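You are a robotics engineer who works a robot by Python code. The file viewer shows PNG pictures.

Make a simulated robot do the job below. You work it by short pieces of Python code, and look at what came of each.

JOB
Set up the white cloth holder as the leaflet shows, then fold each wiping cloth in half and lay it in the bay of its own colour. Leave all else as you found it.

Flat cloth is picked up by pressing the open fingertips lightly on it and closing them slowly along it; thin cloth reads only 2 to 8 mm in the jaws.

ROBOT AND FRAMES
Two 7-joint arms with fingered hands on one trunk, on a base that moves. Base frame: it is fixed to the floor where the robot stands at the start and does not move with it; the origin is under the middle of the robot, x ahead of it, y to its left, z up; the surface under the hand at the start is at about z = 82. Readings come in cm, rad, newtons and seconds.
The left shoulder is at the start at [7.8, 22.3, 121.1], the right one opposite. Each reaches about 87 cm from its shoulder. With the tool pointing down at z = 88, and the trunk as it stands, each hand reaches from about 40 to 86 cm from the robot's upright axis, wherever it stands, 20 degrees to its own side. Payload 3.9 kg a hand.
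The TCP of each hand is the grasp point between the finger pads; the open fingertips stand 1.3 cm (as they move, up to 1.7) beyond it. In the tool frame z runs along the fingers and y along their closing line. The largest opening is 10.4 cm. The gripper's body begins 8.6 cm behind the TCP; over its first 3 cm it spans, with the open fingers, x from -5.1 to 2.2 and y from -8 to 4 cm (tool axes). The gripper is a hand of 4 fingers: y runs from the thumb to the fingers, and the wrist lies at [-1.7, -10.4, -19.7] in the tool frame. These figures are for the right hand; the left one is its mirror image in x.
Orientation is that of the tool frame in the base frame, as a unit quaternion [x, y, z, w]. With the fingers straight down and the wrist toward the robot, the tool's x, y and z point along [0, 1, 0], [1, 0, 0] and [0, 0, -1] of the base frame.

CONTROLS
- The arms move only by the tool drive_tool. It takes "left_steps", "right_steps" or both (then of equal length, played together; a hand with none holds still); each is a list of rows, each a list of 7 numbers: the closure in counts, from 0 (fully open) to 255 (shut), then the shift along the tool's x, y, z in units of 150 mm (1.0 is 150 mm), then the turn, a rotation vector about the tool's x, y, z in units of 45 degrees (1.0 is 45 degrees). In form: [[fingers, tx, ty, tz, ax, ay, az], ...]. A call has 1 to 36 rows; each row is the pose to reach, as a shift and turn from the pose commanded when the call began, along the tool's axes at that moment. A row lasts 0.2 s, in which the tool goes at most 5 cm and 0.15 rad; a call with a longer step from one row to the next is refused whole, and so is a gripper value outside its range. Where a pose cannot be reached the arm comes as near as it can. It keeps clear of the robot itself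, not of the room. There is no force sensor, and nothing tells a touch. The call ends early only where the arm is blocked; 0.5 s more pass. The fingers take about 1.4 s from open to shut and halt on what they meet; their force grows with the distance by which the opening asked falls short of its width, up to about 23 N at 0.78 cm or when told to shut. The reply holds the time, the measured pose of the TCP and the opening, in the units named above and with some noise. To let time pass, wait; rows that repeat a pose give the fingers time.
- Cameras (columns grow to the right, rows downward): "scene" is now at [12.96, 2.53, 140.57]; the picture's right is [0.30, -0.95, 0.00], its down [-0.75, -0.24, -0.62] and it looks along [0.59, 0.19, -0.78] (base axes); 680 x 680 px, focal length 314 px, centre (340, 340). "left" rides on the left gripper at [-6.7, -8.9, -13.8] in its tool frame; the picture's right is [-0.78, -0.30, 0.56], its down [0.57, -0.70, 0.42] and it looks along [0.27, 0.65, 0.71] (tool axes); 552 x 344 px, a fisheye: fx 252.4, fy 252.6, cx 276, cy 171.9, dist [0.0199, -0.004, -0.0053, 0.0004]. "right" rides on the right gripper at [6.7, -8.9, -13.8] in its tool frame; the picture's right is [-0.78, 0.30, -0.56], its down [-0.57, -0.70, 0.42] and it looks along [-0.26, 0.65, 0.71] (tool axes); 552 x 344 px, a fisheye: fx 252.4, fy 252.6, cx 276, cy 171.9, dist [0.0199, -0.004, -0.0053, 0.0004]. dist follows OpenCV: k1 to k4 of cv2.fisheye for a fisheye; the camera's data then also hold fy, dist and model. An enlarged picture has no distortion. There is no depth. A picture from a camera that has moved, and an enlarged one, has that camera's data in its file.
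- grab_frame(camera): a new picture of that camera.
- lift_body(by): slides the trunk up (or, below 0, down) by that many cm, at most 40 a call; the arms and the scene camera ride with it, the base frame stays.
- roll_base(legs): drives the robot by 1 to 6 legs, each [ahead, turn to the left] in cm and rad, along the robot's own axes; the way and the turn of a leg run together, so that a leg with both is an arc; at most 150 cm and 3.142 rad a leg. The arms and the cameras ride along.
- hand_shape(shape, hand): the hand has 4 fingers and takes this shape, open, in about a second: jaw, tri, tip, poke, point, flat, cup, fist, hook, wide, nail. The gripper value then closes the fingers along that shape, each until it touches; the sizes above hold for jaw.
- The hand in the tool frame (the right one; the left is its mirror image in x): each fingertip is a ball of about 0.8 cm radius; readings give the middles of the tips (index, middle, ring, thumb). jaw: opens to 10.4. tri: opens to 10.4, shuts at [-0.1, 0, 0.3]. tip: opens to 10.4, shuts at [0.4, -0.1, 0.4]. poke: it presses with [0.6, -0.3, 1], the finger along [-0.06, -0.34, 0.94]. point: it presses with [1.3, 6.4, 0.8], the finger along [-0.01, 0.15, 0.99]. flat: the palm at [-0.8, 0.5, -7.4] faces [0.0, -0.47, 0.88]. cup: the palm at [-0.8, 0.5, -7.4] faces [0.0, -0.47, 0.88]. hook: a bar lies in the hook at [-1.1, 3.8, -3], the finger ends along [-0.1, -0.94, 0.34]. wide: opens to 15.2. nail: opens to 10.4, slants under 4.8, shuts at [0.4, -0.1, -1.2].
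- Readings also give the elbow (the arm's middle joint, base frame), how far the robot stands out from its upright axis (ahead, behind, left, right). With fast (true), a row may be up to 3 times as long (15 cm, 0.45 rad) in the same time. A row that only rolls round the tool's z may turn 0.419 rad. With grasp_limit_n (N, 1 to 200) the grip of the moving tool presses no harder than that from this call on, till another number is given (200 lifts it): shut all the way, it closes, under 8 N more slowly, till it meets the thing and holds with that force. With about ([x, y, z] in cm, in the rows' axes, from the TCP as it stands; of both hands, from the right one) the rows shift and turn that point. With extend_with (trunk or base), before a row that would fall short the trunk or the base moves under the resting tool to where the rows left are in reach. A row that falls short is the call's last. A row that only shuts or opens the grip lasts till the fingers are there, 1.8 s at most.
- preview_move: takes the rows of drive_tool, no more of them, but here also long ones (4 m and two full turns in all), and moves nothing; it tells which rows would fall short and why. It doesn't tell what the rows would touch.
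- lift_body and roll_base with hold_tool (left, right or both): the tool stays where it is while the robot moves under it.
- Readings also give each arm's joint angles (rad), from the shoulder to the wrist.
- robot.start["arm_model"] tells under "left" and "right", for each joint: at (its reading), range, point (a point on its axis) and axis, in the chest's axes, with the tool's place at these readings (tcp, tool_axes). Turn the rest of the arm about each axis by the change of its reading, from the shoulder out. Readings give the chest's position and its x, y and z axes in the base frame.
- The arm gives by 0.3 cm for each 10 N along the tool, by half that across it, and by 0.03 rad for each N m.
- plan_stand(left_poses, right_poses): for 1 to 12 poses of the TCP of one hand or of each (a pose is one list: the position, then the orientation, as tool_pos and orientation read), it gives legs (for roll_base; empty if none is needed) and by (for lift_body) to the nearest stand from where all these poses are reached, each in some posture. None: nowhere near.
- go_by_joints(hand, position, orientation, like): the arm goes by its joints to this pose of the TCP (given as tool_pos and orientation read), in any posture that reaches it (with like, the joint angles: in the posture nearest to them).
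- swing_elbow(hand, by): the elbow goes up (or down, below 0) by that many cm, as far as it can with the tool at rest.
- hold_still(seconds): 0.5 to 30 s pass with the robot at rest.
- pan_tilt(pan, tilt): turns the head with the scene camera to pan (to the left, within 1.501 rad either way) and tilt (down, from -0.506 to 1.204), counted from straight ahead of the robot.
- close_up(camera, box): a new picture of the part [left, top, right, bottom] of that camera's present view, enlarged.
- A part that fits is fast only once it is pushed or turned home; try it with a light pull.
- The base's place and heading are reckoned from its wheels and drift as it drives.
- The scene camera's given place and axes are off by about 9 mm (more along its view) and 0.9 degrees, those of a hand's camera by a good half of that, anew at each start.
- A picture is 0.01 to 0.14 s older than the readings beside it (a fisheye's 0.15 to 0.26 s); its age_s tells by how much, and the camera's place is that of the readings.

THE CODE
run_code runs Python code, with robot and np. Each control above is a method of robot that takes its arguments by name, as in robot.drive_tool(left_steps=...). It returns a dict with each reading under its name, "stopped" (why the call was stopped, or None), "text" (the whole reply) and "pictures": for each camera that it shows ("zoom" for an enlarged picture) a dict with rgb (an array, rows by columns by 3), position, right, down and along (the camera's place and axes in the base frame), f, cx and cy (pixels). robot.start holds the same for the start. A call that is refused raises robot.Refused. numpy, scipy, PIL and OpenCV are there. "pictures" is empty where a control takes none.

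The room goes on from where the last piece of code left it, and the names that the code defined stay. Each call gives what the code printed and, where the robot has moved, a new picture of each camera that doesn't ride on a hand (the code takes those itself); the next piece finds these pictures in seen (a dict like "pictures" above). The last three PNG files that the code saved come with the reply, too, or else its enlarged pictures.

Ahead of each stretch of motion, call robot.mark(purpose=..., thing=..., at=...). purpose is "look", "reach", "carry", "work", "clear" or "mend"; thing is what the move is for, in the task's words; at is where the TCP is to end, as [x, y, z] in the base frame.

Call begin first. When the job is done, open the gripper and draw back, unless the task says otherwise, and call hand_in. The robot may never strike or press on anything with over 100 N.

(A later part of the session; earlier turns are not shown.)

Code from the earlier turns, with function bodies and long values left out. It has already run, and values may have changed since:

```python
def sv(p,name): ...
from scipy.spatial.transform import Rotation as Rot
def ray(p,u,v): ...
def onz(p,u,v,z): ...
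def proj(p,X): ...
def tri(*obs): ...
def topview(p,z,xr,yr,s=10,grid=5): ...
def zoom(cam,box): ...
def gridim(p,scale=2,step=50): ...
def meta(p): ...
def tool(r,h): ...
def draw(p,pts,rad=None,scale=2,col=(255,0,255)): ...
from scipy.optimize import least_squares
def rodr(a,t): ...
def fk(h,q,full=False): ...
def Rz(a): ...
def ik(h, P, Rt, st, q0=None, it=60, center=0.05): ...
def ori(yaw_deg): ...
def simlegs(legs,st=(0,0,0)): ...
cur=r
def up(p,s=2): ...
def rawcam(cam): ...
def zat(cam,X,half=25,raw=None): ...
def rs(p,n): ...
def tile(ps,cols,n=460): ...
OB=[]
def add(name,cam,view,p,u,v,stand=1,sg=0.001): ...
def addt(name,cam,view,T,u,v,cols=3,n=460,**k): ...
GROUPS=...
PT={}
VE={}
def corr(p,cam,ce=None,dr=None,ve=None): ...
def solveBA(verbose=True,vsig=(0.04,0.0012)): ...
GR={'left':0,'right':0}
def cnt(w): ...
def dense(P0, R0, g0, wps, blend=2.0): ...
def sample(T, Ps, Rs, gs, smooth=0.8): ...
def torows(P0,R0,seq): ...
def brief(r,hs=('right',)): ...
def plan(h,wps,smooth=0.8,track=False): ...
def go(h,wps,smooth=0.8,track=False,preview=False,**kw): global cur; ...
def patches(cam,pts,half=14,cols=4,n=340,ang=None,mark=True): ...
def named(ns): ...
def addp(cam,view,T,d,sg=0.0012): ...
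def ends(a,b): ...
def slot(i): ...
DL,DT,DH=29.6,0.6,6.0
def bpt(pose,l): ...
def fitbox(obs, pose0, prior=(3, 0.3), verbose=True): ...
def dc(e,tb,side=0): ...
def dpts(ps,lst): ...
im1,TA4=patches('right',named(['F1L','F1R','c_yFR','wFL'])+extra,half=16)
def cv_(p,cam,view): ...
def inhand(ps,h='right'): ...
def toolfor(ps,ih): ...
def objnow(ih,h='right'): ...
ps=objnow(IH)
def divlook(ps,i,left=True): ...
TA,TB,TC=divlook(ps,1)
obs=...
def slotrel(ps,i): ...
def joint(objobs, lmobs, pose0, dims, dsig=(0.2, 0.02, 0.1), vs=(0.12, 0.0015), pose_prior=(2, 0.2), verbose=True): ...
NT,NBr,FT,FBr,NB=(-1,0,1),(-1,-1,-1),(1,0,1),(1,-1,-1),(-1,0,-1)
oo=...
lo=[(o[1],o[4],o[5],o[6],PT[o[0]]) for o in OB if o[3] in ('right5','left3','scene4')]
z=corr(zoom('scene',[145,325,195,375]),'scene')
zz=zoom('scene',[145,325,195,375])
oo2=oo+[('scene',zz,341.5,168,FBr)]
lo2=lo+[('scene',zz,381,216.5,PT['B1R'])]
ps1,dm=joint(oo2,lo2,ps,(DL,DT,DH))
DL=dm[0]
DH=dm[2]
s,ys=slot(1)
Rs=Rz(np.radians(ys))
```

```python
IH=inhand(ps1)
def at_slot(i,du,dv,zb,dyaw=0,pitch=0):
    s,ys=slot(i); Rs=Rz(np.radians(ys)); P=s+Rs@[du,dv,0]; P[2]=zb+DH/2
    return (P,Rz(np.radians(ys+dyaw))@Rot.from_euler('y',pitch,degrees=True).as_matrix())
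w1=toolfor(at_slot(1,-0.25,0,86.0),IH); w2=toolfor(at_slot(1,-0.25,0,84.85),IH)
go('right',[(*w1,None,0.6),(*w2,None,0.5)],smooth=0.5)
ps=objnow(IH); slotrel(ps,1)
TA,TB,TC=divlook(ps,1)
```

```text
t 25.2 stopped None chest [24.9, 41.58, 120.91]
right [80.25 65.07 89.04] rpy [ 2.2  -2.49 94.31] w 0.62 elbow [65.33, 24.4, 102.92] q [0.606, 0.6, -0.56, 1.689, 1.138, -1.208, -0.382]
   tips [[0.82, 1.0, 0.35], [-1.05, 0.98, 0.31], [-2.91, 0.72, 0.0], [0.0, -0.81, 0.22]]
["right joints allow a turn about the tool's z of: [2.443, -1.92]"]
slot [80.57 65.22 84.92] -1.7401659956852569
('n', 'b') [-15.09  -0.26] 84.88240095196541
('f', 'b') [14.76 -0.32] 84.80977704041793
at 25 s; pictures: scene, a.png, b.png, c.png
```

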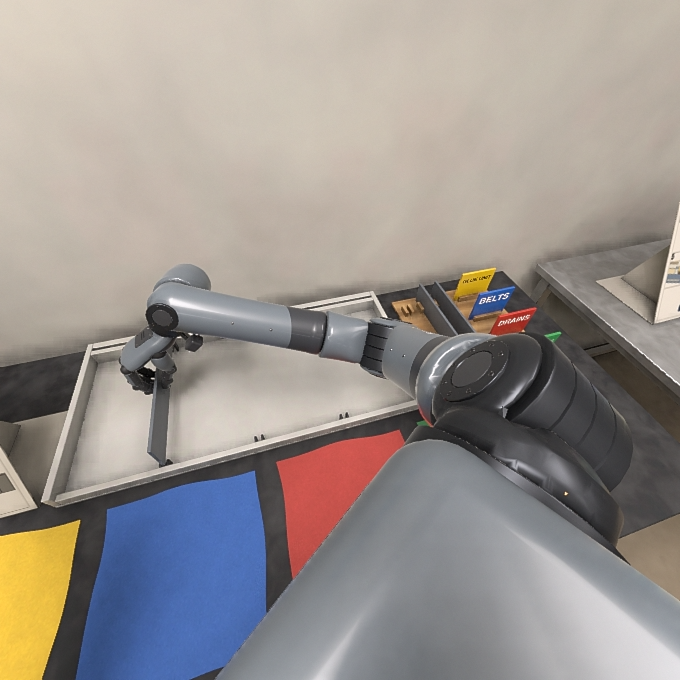

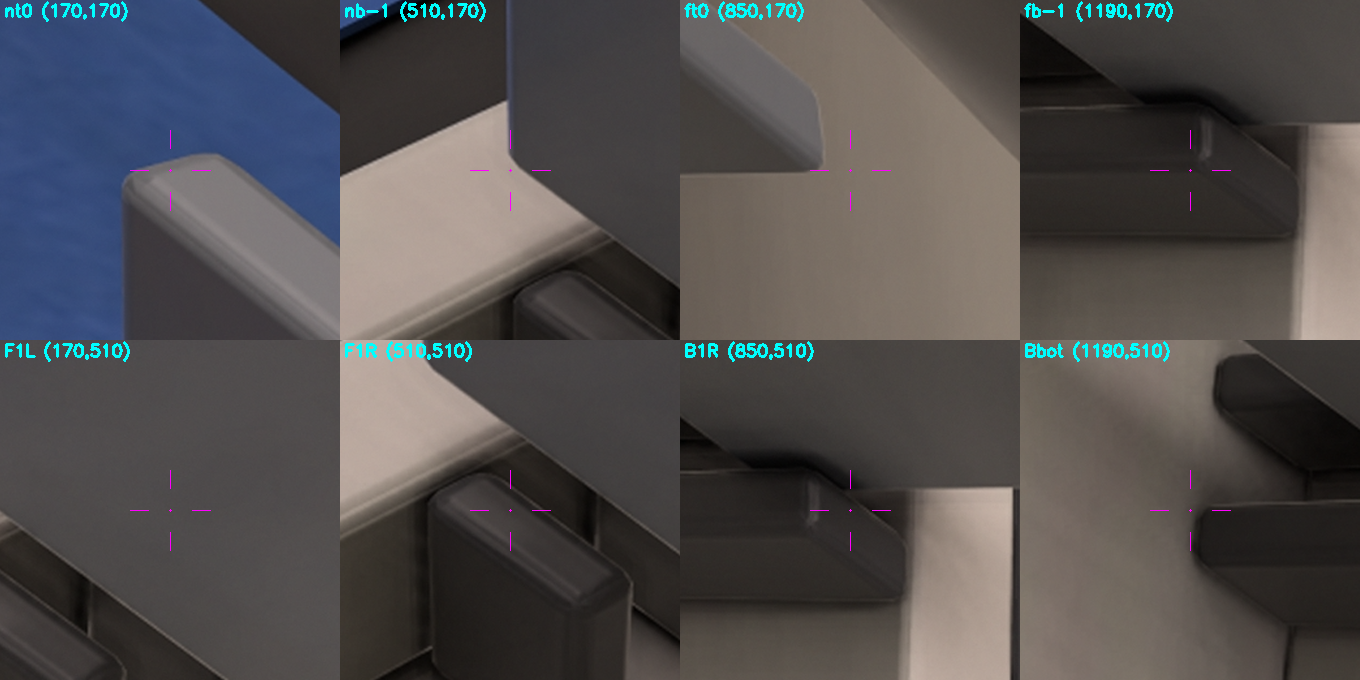

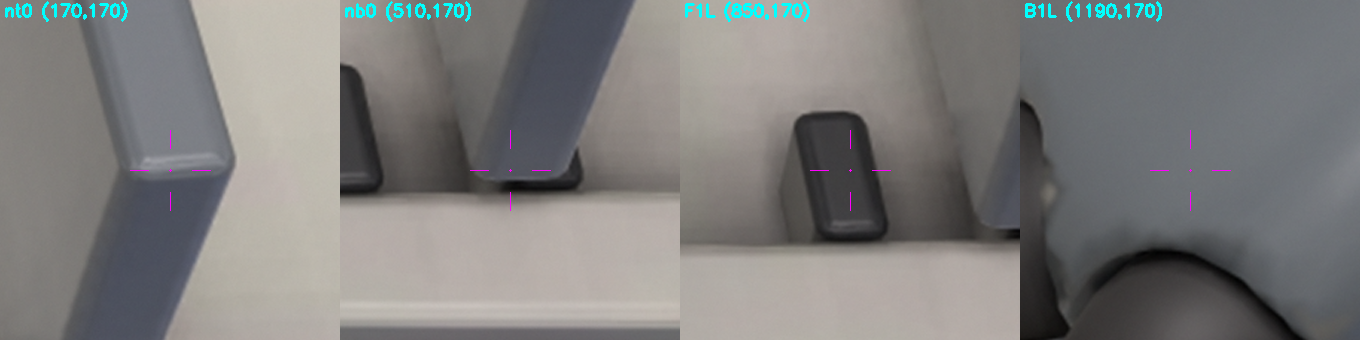

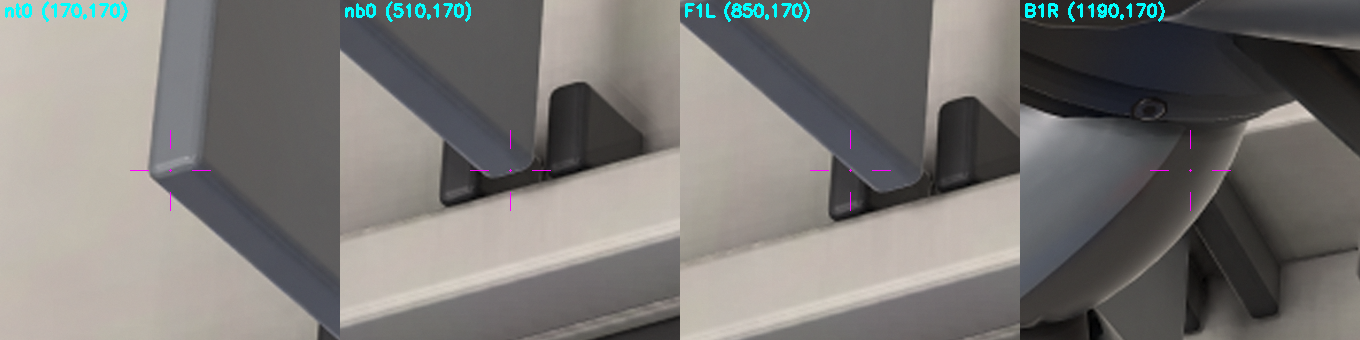

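```python
oo=[('right',TA['nt0'],170,160,NT),('right',TA['nb-1'],509,160,NBr),('right',TA['ft0'],821,129,FT),
('left',TB['nt0'],180,168,NT),('left',TB['nb0'],519,181,NB),('scene',TC['nt0'],174,169,NT),('scene',TC['nb0'],508,175,NB)]
lo=[('right',TA['F1R'],531,541,PT['F1R']),('right',TA['B1R'],858,532,PT['B1R']),('right',TA['Bbot'],1196,537,PT['B1Rb']),('left',TB['F1L'],841,173,PT['F1L']),('scene',TC['F1L'],957,140,PT['F1R'])]
ps1,dm=joint(oo,lo,ps,(DL,DT,DH),dsig=(0.08,0.02,0.04)); slotrel(ps1,1)
```

```text
pose [80.28 65.12 87.86] [ 0.3   0.88 -0.99] dims [29.84  0.6   5.93]
  res [0.01 0.02 0.   0.02 0.02 0.03 0.   0.02 0.02 0.02 0.02 0.03]
  sd [0.05 0.04 0.05] [0.31 0.14 0.14] [0.08 0.02 0.03]
  ve {'left': (array([ 0.04, -0.01, -0.02]), array([ 0.01,  0.01, -0.  ])), 'right': (array([-0.09, -0.17, -0.05]), array([ 0.05, -0.03, -0.03])), 'scene': (array([-0.02, -0.01, -0.03]), array([-0.01, -0.01, -0.  ]))}
slot [80.57 65.22 84.92] -1.7401659956852569
('n', 'b') [-15.26  -0.29] 85.11565328584464
('f', 'b') [14.58  0.09] 84.65642673974433
at 25 s; pictures: none, as the robot has not moved
```

```python
IH=inhand(ps1)
w1=toolfor(at_slot(1,0.0,0.02,84.6),IH)
go('right',[(*w1,None,0.3)],smooth=0.5)
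ps=objnow(IH); slotrel(ps,1)
TA,TB,TC=divlook(ps,1)
```

```text
t 26.1 stopped None chest [24.91, 41.59, 120.91]
right [80.42 65.29 88.85] rpy [ 1.66 -2.12 93.52] w 0.62 elbow [65.5, 24.45, 102.78] q [0.609, 0.597, -0.569, 1.686, 1.117, -1.203, -0.372]
   tips [[0.82, 1.0, 0.35], [-1.05, 0.98, 0.31], [-2.91, 0.72, 0.0], [0.0, -0.81, 0.22]]
["right joints allow a turn about the tool's z of: [2.443, -1.745]"]
slot [80.57 65.22 84.92] -1.7401659956852569
('n', 'b') [-15.05   0.12] 84.77515519694792
('f', 'b') [14.79  0.08] 84.6163503909191
at 26 s; pictures: scene, a.png, b.png, c.png
```

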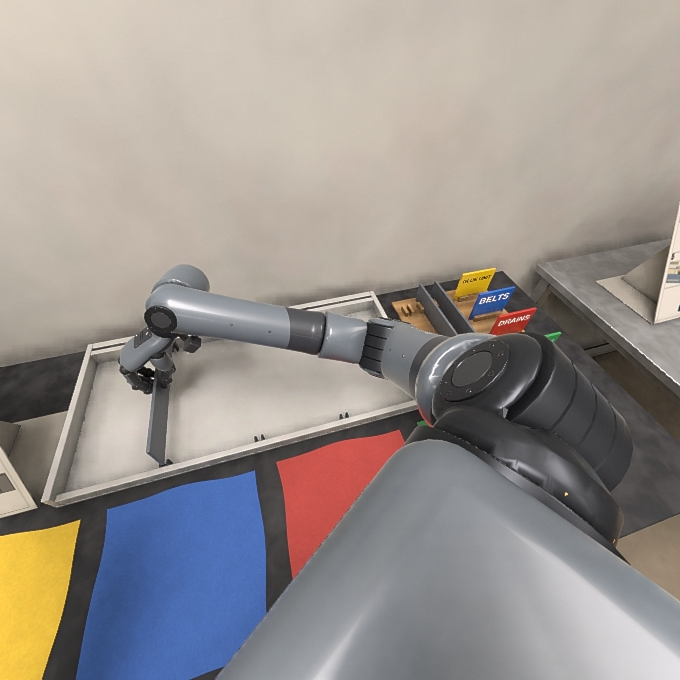

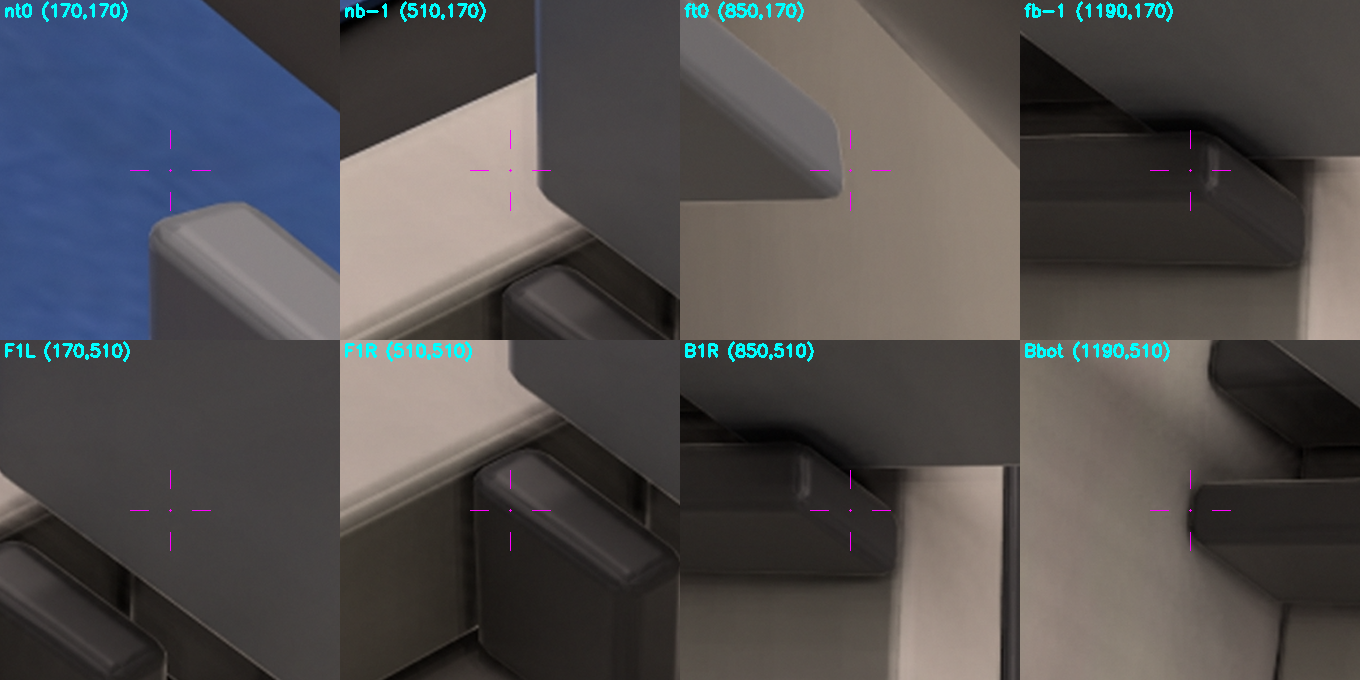

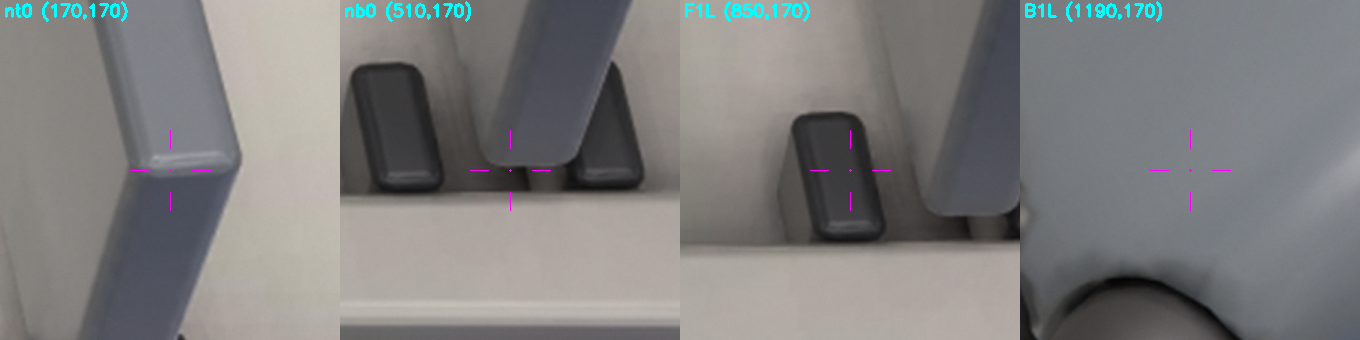

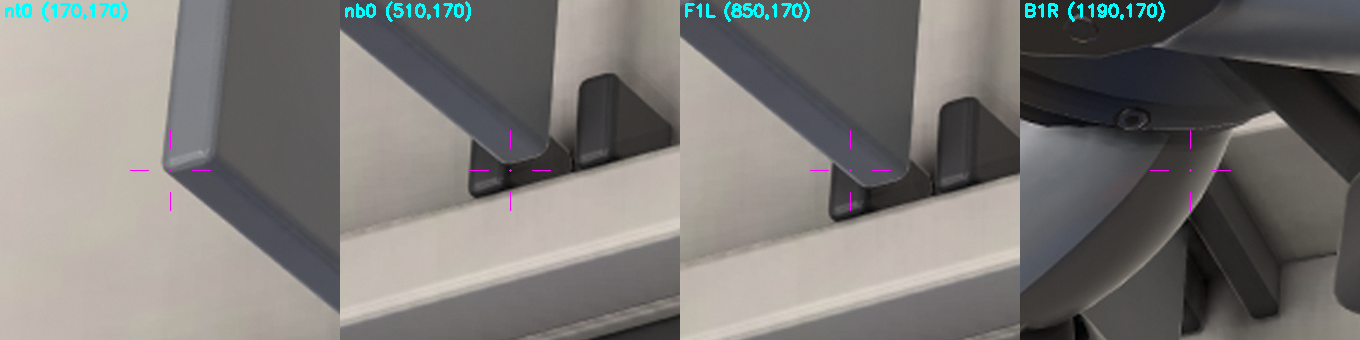

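```python
oo=[('right',TA['nt0'],197,209,NT),('right',TA['nb-1'],539,192,NBr),('right',TA['ft0'],840,155,FT),
('left',TB['nt0'],188,166,NT),('left',TB['nb0'],529,167,NB),('scene',TC['nt0'],188,164,NT),('scene',TC['nb0'],524,161,NB)]
lo=[('right',TA['F1R'],577,519,PT['F1R']),('right',TA['B1R'],850,508,PT['B1R']),('right',TA['Bbot'],1190,513,PT['B1Rb']),('left',TB['F1L'],839,173,PT['F1L']),('scene',TC['F1L'],957,140,PT['F1R'])]
ps1,dm=joint(oo,lo,ps,(DL,DT,DH),dsig=(0.08,0.02,0.04)); slotrel(ps1,1)
IH=inhand(ps1)
w1=toolfor(at_slot(1,0.03,0.04,84.5),IH); w2=toolfor(at_slot(1,0.03,0.04,83.6),IH)
go('right',[(*w1,None,0.25),(*w2,None,0.4)],smooth=0.5)
ps=objnow(IH); slotrel(ps,1)
TA,TB,TC=divlook(ps,1)
```

```text
pose [80.44 65.27 87.69] [ 0.08  0.4  -1.33] dims [29.83  0.6   5.92]
  res [0.03 0.01 0.01 0.02 0.02 0.02 0.02 0.08 0.03 0.02 0.02 0.01]
  sd [0.05 0.03 0.05] [0.31 0.14 0.14] [0.08 0.02 0.03]
  ve {'left': (array([ 0.05, -0.01, -0.05]), array([ 0.01,  0.01, -0.  ])), 'right': (array([-0.12, -0.05, -0.22]), array([ 0.05, -0.07, -0.13])), 'scene': (array([-0.  ,  0.  , -0.01]), array([-0.02, -0.01, -0.  ]))}
slot [80.57 65.22 84.92] -1.7401659956852569
('n', 'b') [-15.07  -0.06] 84.81816322492483
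('f', 'b') [14.77  0.16] 84.60931933604985
t 27.7 stopped None chest [24.84, 41.57, 120.91]
right [80.63 65.33 87.9 ] rpy [ 1.09 -2.09 93.19] w 0.62 elbow [65.2, 24.28, 102.33] q [0.604, 0.59, -0.581, 1.667, 1.1, -1.182, -0.379]
   tips [[0.82, 1.0, 0.35], [-1.05, 0.98, 0.31], [-2.91, 0.72, 0.0], [0.0, -0.81, 0.22]]
["right joints allow a turn about the tool's z of: [2.443, -1.571]"]
slot [80.57 65.22 84.92] -1.7401659956852569
('n', 'b') [-14.82   0.08] 83.72097532472236
('f', 'b') [15.02  0.11] 83.80699029322112
at 28 s; pictures: scene, a.png, b.png, c.png
```

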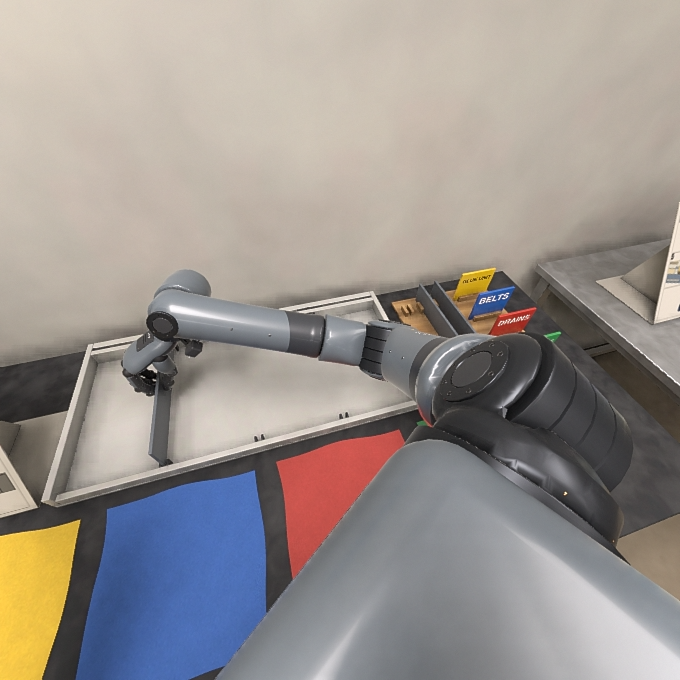

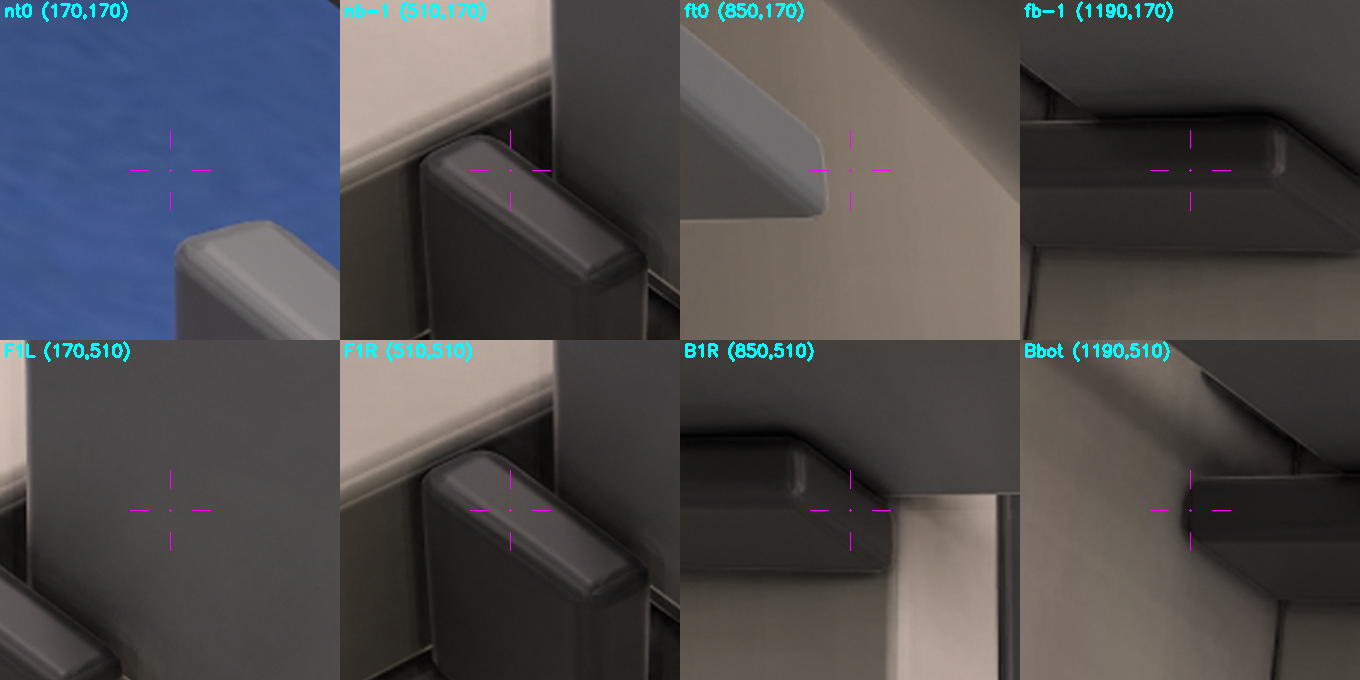

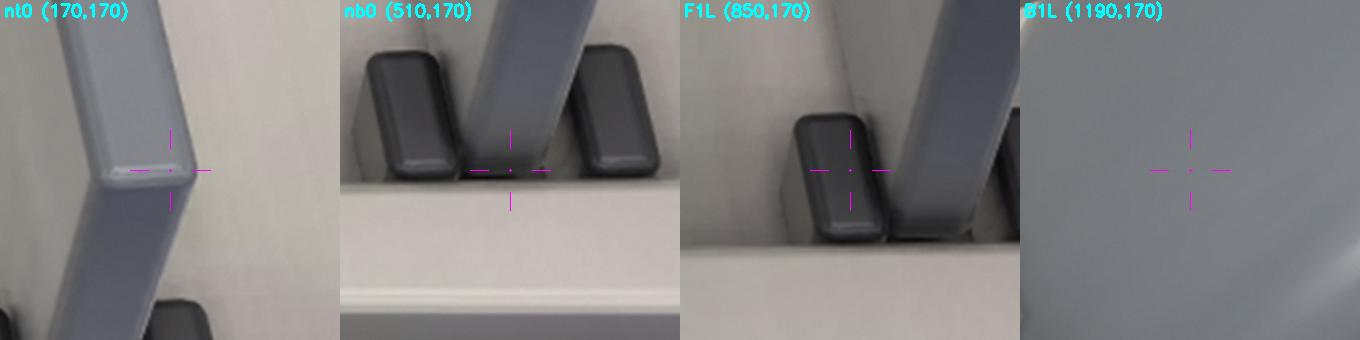

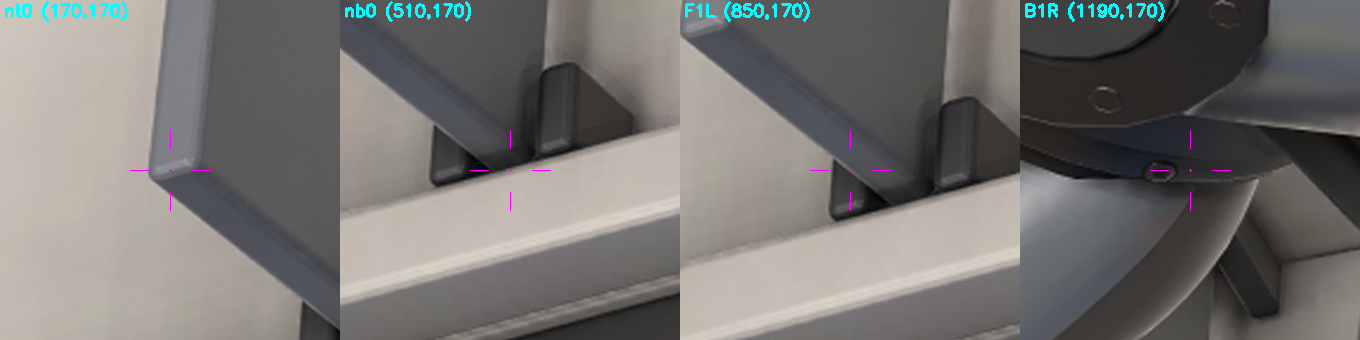

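```python
robot.mark(purpose='work',thing='first divider',at=[80.6,65.3,86.2])
P,Rm=tool(cur,'right')
go('right',[(P+[0,0,-1.85],Rm,None,0.5)],smooth=0.5)
ps=objnow(IH); slotrel(ps,1)
TA,TB,TC=divlook(at_slot(1,0,0,82.36),1)
```

```text
t 29.1 stopped None chest [24.79, 41.42, 120.99]
right [80.63 65.42 86.38] rpy [ 0.63 -2.2  93.2 ] w 0.63 elbow [64.84, 24.38, 102.22] q [0.588, 0.579, -0.595, 1.646, 1.082, -1.147, -0.398]
   tips [[0.78, 0.93, 0.3], [-1.05, 0.98, 0.31], [-2.91, 0.72, 0.0], [0.0, -0.81, 0.22]]
["right joints allow a turn about the tool's z of: [2.618, -1.571]"]
slot [80.57 65.22 84.92] -1.7401659956852569
('n', 'b') [-14.79   0.19] 82.08395350887527
('f', 'b') [15.05  0.21] 82.40496291284354
at 29 s; pictures: scene, a.png, b.png, c.png
```

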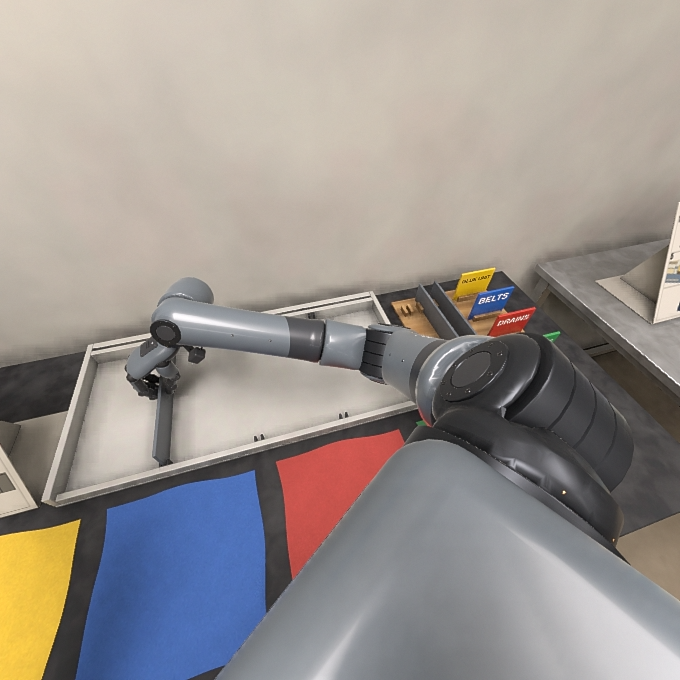

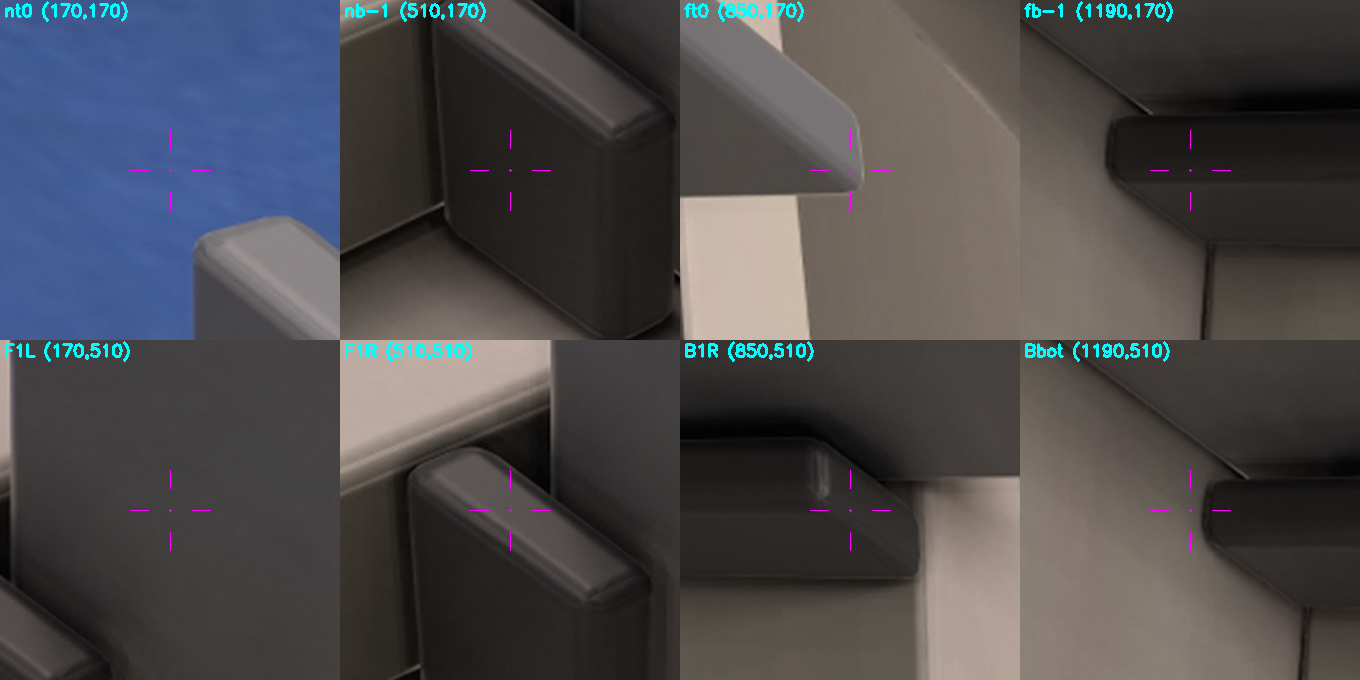

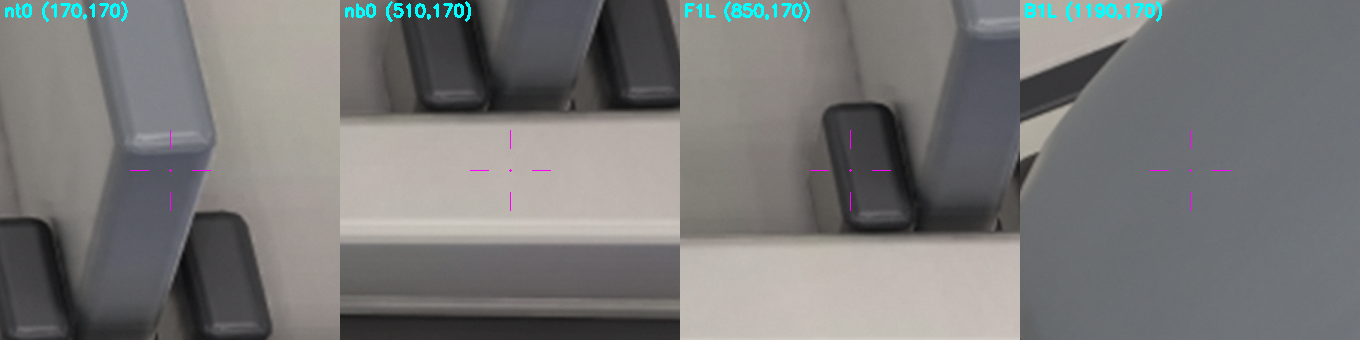

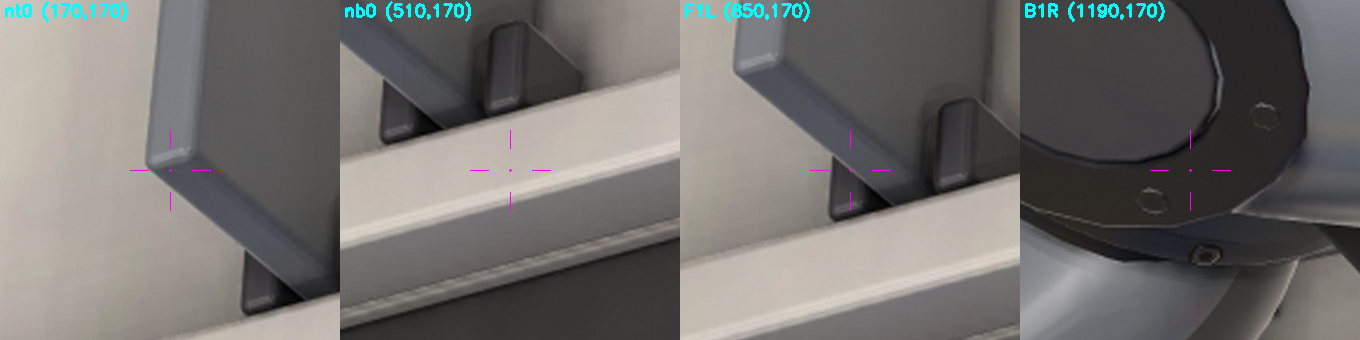

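```python
oo=[('right',TA['nt0'],243,222,NT),('right',TA['ft0'],860,147,FT),('left',TB['nt0'],166,141,NT),('scene',TC['nt0'],170,158,NT)]
lo=[('right',TA['F1R'],529,528,PT['F1R']),('right',TA['B1R'],868,510,PT['B1R']),('right',TA['Bbot'],1204,515,PT['B1Rb']),('left',TB['F1L'],869,163,PT['F1L']),('scene',TC['F1L'],957,141,PT['F1R'])]
ps1,dm=joint(oo,lo,at_slot(1,0,0,82.36),(DL,DT,DH),dsig=(0.08,0.02,0.02),pose_prior=(1,0.02)); slotrel(ps1,1)
Zb=zoom('scene',[140,440,190,490])
P,Rm=tool(cur,'right')
go('right',[(P+[0,0,0.7],Rm,None,0.35)],smooth=0.4)
Za=zoom('scene',[140,440,190,490])
sv(np.hstack([Zb['rgb'],Za['rgb']]),'a.png')
```

```text
pose [80.75 65.38 85.23] [-0.01  0.14 -1.43] dims [29.84  0.6   5.94]
  res [0.01 0.   0.01 0.   0.03 0.01 0.03 0.02 0.  ]
  sd [0.05 0.07 0.05] [1.14 0.16 0.13] [0.08 0.02 0.02]
  ve {'left': (array([-0.07,  0.07,  0.05]), array([-0.01, -0.03,  0.02])), 'right': (array([-0.11, -0.05, -0.01]), array([-0.02, -0.02,  0.11])), 'scene': (array([-0.02,  0.  , -0.01]), array([-0.01, -0.01,  0.  ]))}
slot [80.57 65.22 84.92] -1.7401659956852569
('n', 'b') [-14.75   0.08] 82.29094530874353
('f', 'b') [15.09  0.24] 82.21974953248554
t 30.0 stopped None chest [24.91, 41.5, 120.86]
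right [80.65 65.32 86.32] rpy [ 0.86 -1.97 93.2 ] w 0.62 elbow [65.05, 24.62, 102.2] q [0.588, 0.585, -0.593, 1.653, 1.084, -1.155, -0.393]
   tips [[0.78, 0.93, 0.3], [-1.05, 0.98, 0.31], [-3.05, 0.87, 0.1], [0.0, -0.81, 0.22]]
["right joints allow a turn about the tool's z of: [2.618, -1.571]"]
at 30 s; pictures: scene, a.png
```

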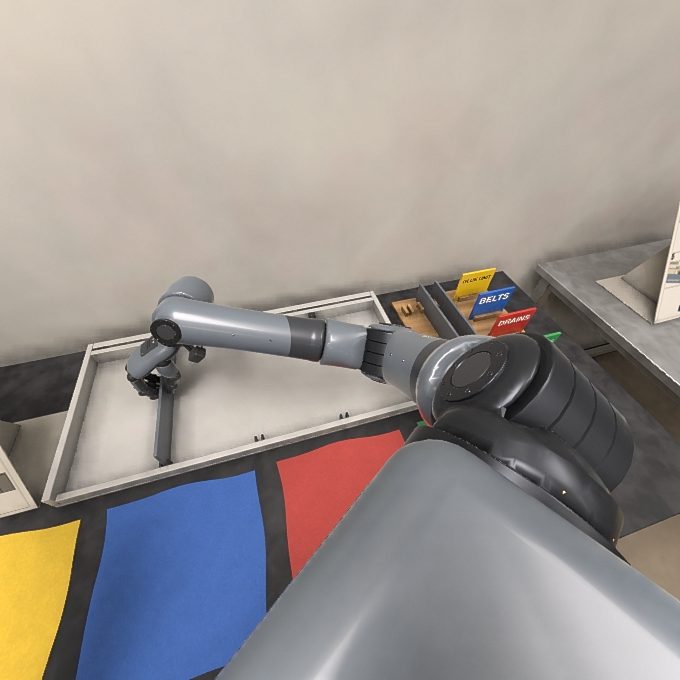

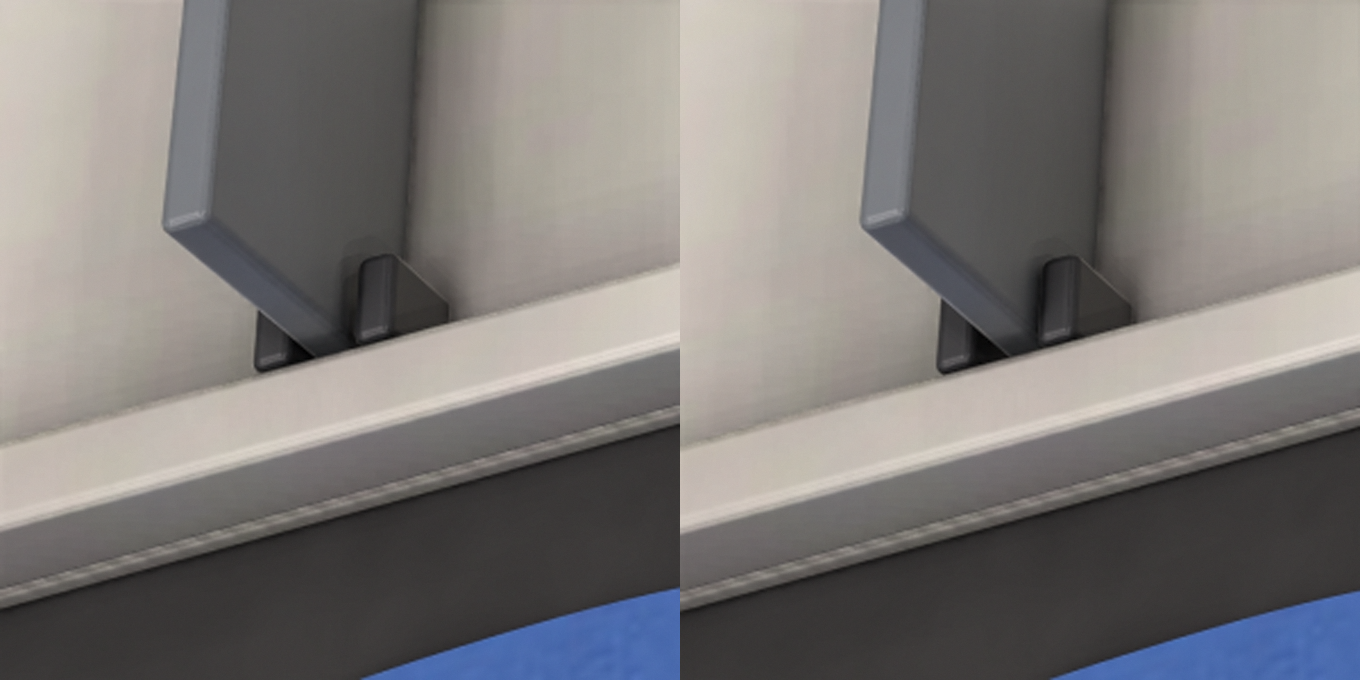

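```python
EST={}
def est_reset(h,P=None,Rm=None,sp=0.2,sr=0.007):
    p,r_=tool(cur,h); EST[h]=[p if P is None else np.array(P,float),r_ if Rm is None else Rm,np.diag([sp**2]*3+[sr**2]*3)]
def skew(v): return np.array([[0,-v[2],v[1]],[v[2],0,-v[0]],[-v[1],v[0],0]])
def est_step(h,row,free=True):
    P,Rm,C=EST[h]; d=Rm@(np.array(row[1:4])*15); P=P+d; Rm=Rm@Rot.from_rotvec(np.array(row[4:7])*np.pi/4).as_matrix()
    Fm=np.eye(6); Fm[:3,3:]=-skew(d); C=Fm@C@Fm.T+np.diag([0.02**2]*3+[0.0005**2]*3)
    p,r_=tool(cur,h); y=np.r_[p-P,Rot.from_matrix(r_@Rm.T).as_rotvec()]
    print('   ',h,'meas-cmd',y[:3],np.degrees(y[3:]))
    if free:
        K=C@np.linalg.inv(C+np.diag([0.12**2]*3+[0.005**2]*3)); x=K@y; C=(np.eye(6)-K)@C
        P=P+x[:3]; Rm=Rot.from_rotvec(x[3:]).as_matrix()@Rm
    EST[h]=[P,Rm,C]
def go(h,wps,smooth=0.8,rel=False,free=True,preview=False,**kw):
    # rel: waypoints are meant relative to the measured pose (small visual corrections)
    global cur
    P0,R0=tool(cur,h) if rel else EST[h][:2]
    seq=sample(*dense(P0,R0,GR[h],wps),smooth=smooth); rows=torows(P0,R0,seq)
    if preview:
        print(len(rows),robot.preview_move(**{h+'_steps':rows})['text'].split('\n')[0]); return
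    assert len(rows)<=36,len(rows)
    cur=robot.drive_tool(**{h+'_steps':rows},**kw); GR[h]=rows[-1][0]; brief(cur,(h,))
    if cur['stopped'] or 'short' in cur['text']: print('!!!',cur['text']); est_reset(h)
    else: est_step(h,rows[-1],free)
    return cur
P,Rm=tool(cur,'right'); est_reset('right',P+[0,0,0.4],sp=0.3,sr=0.01)
c2,yaw2,ln=ends('D2nt','D2ft'); print(c2,yaw2); Rg=ori(90+yaw2)
P=EST['right'][0]
robot.mark(purpose='clear',thing='first divider',at=[float(P[0]),float(P[1]),93])
go('right',[(P+[0,0,-0.3],None,cnt(2.3),1),(P+[0,0,0.6],None,None,1.0),(P+[0,-0.5,6],None,None,3)],smooth=0.5) if False else None
wps=[(P+[0,0,-0.3],None,cnt(2.3),0.15),(P+[0,0,5],None,None,2.5),([80.5,58,94],ori(90),None),([80,35,94],None,None),([c2[0],c2[1]+4,94],Rg,None),([c2[0],c2[1]+0.25,91.5],Rg,None,2.5)]
go('right',wps,preview=True)
robot.mark(purpose='reach',thing='second divider',at=[float(c2[0]),float(c2[1]),86.6])
go('right',wps)
im,TA1=patches('right',named(['D2nt','D3nt','D2ft','D3ft','F3R','B2R','c_rFR','bFL'])); sv(im,'a.png')
```

```text
[78.53  1.25 88.44] -1.8243181452973418
24 every row is in reach
t 35.4 stopped None chest [25.05, 41.49, 121.08]
right [78.86  1.47 91.26] rpy [-0.11 -0.12 88.28] w 2.25 elbow [46.0, -0.21, 108.11] q [-0.518, 0.958, 0.822, 1.587, 1.724, -1.759, -1.438]
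   tips [[0.72, 1.93, 0.35], [-1.1, 1.93, 0.38], [-3.07, 1.99, 0.04], [-0.03, -2.0, 0.36]]
["right joints allow a turn about the tool's z of: [5.585, -1.92]"]
    right meas-cmd [ 0.33 -0.03 -0.24] [ 0.11 -0.12  0.11]
at 35 s; pictures: scene, a.png
```

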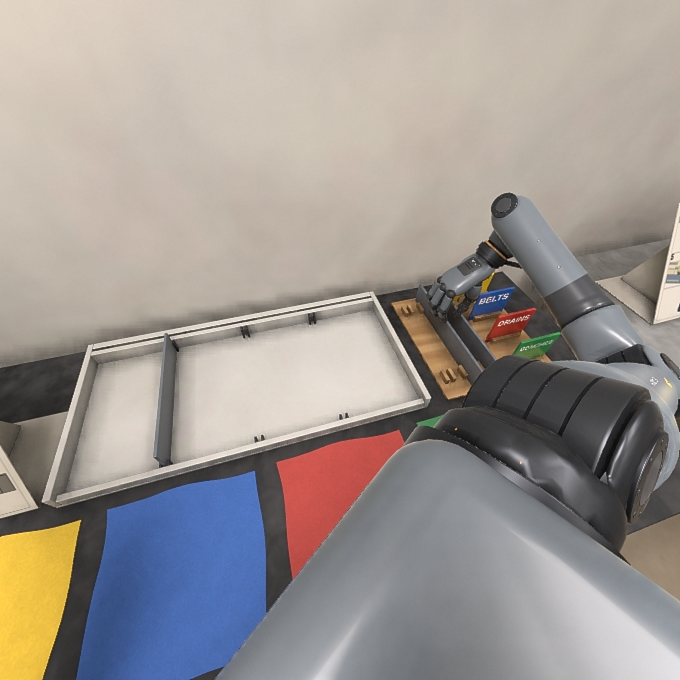

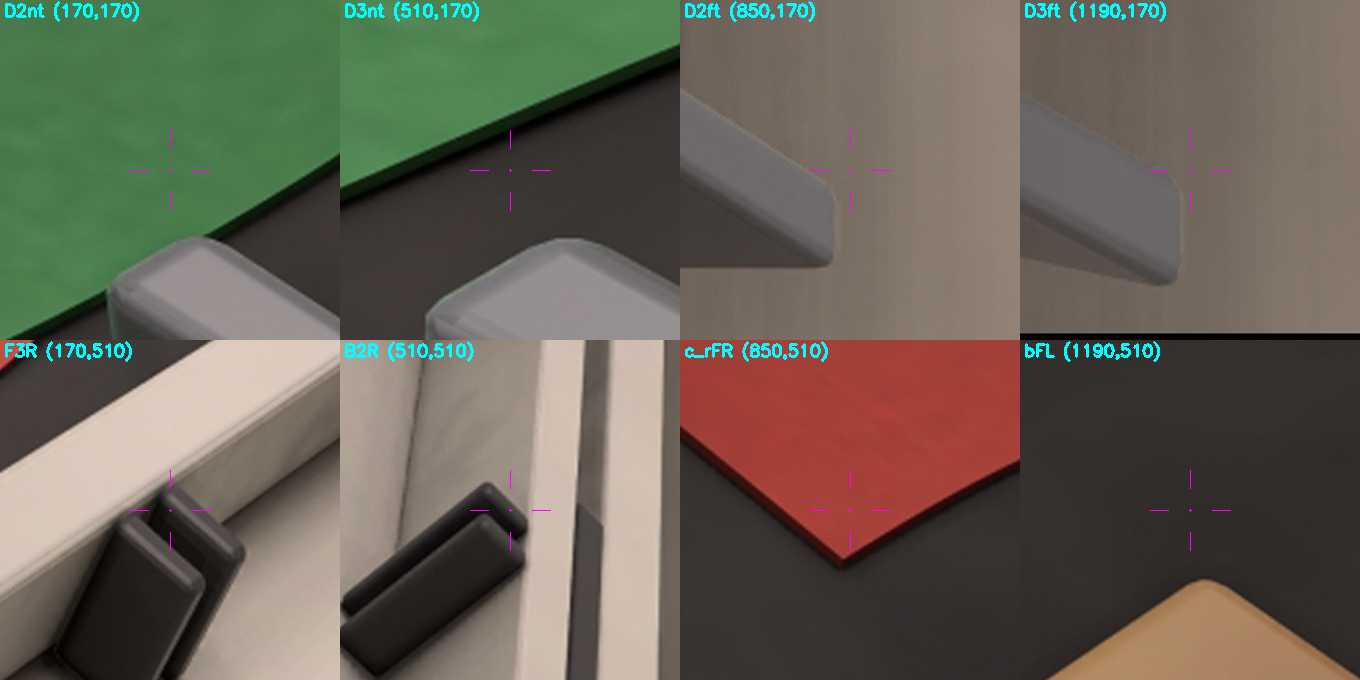

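```python
def viewfix(cam,lm,vs=(0.25,0.004)):
    def res(x):
        r=[]
        for p,u,v,X in lm:
            og,d=ray(corr(p,cam,ve=x),u,v); w=X-og; r.append((w-d*(w@d))/0.05)
        return np.concatenate(r+[x/np.repeat(vs,3)])
    s=least_squares(res,np.zeros(6)); p=lm[0][0]; a_=corr(p,cam); b_=corr(p,cam,ve=s.x)
    A=lambda q: np.array([q['right'],q['down'],q['along']]).T
    dR=A(b_)@A(a_).T
    print('res',np.array([np.linalg.norm(res(s.x)[3*i:3*i+3])*.05 for i in range(len(lm))]),'cam shift',b_['position']-a_['position'],'rot',np.degrees(Rot.from_matrix(dR).as_rotvec()))
    if cam!='scene':
        P,Rm=tool(cur,cam); Pt=b_['position']+dR@(P-a_['position']); print('true-read TCP',Pt-P); return Pt,dR@Rm
lm=[(TA1['D2nt'],152,258,PT['D2nt']),(TA1['D3nt'],495,270,PT['D3nt']),(TA1['D2ft'],836,225,PT['D2ft']),(TA1['D3ft'],1181,234,PT['D3ft']),(TA1['F3R'],161,552,PT['F3R']),(TA1['B2R'],504,538,PT['B2R']),(TA1['c_rFR'],843,557,PT['c_rFR']),(TA1['bFL'],1203,577,PT['bFL'])]
Ptrue,Rtrue=viewfix('right',lm)
im,TC=patches('scene',named(['F2L','B2L','B3L','F3L','cBL','cBR','c_rFL','c_bFL']),half=12); sv(im,'a.png')
```

```text
res [0.04 0.03 0.03 0.01 0.03 0.01 0.03 0.12] cam shift [-0.13  0.25  0.24] rot [0.11 0.1  0.06]
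true-read TCP [-0.17  0.28  0.25]
at 35 s; pictures: a.png
```

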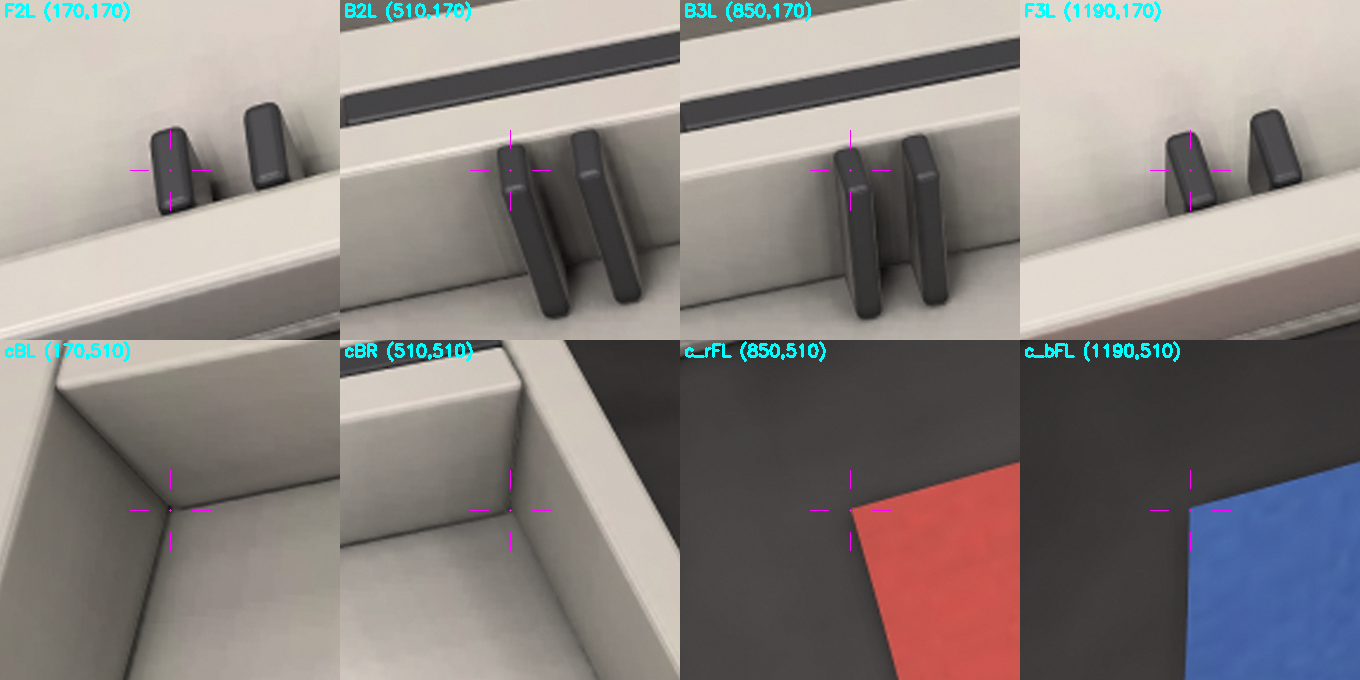

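```python
def est_step(h,row,free=True):
    P,Rm,C=EST[h]; d=Rm@(np.array(row[1:4])*15); P=P+d; Rm=Rm@Rot.from_rotvec(np.array(row[4:7])*np.pi/4).as_matrix()
    Fm=np.eye(6); Fm[:3,3:]=-skew(d); C=Fm@C@Fm.T+np.diag([0.02**2]*3+[0.0003**2]*3)
    EST[h]=[P,Rm,C]; p,r_=tool(cur,h)
    print('   ',h,'meas-cmd',p-P,np.degrees(Rot.from_matrix(r_@Rm.T).as_rotvec()))
    if free: est_upd(h,p,r_,0.2,0.005)
def est_upd(h,p,r_,sp,sr):
    P,Rm,C=EST[h]; y=np.r_[p-P,Rot.from_matrix(r_@Rm.T).as_rotvec()]
    K=C@np.linalg.inv(C+np.diag([sp**2]*3+[sr**2]*3)); x=K@y
    EST[h]=[P+x[:3],Rot.from_rotvec(x[3:]).as_matrix()@Rm,(np.eye(6)-K)@C]
est_reset('right',Ptrue,Rtrue,sp=0.12,sr=0.004)
IH1=IH
go('right',[([c2[0],c2[1]+0.25,90],Rg,None,2),([c2[0],c2[1]+0.25,86.6],Rg,None,2),([c2[0],c2[1]+0.05,86.6],Rg,cnt(1.2),1),([c2[0],c2[1]+0.05,86.6],Rg,255,1)],smooth=0.6,free=False)
sv(up(rawcam('right')),'a.png')
```

```text
t 37.6 stopped None chest [25.07, 41.53, 121.07]
right [78.53  1.14 86.32] rpy [-0.11 -0.12 88.51] w 0.91 elbow [46.14, 0.87, 106.95] q [-0.489, 0.916, 0.738, 1.517, 1.665, -1.703, -1.532]
   tips [[0.77, 0.98, 0.28], [-1.1, 1.04, 0.29], [-3.01, 1.03, -0.03], [-0.01, -0.67, 0.07]]
["right joints allow a turn about the tool's z of: [5.411, -1.92]"]
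    right meas-cmd [-0.   -0.16 -0.28] [ 0.11 -0.12  0.33]
at 38 s; pictures: scene, a.png
```

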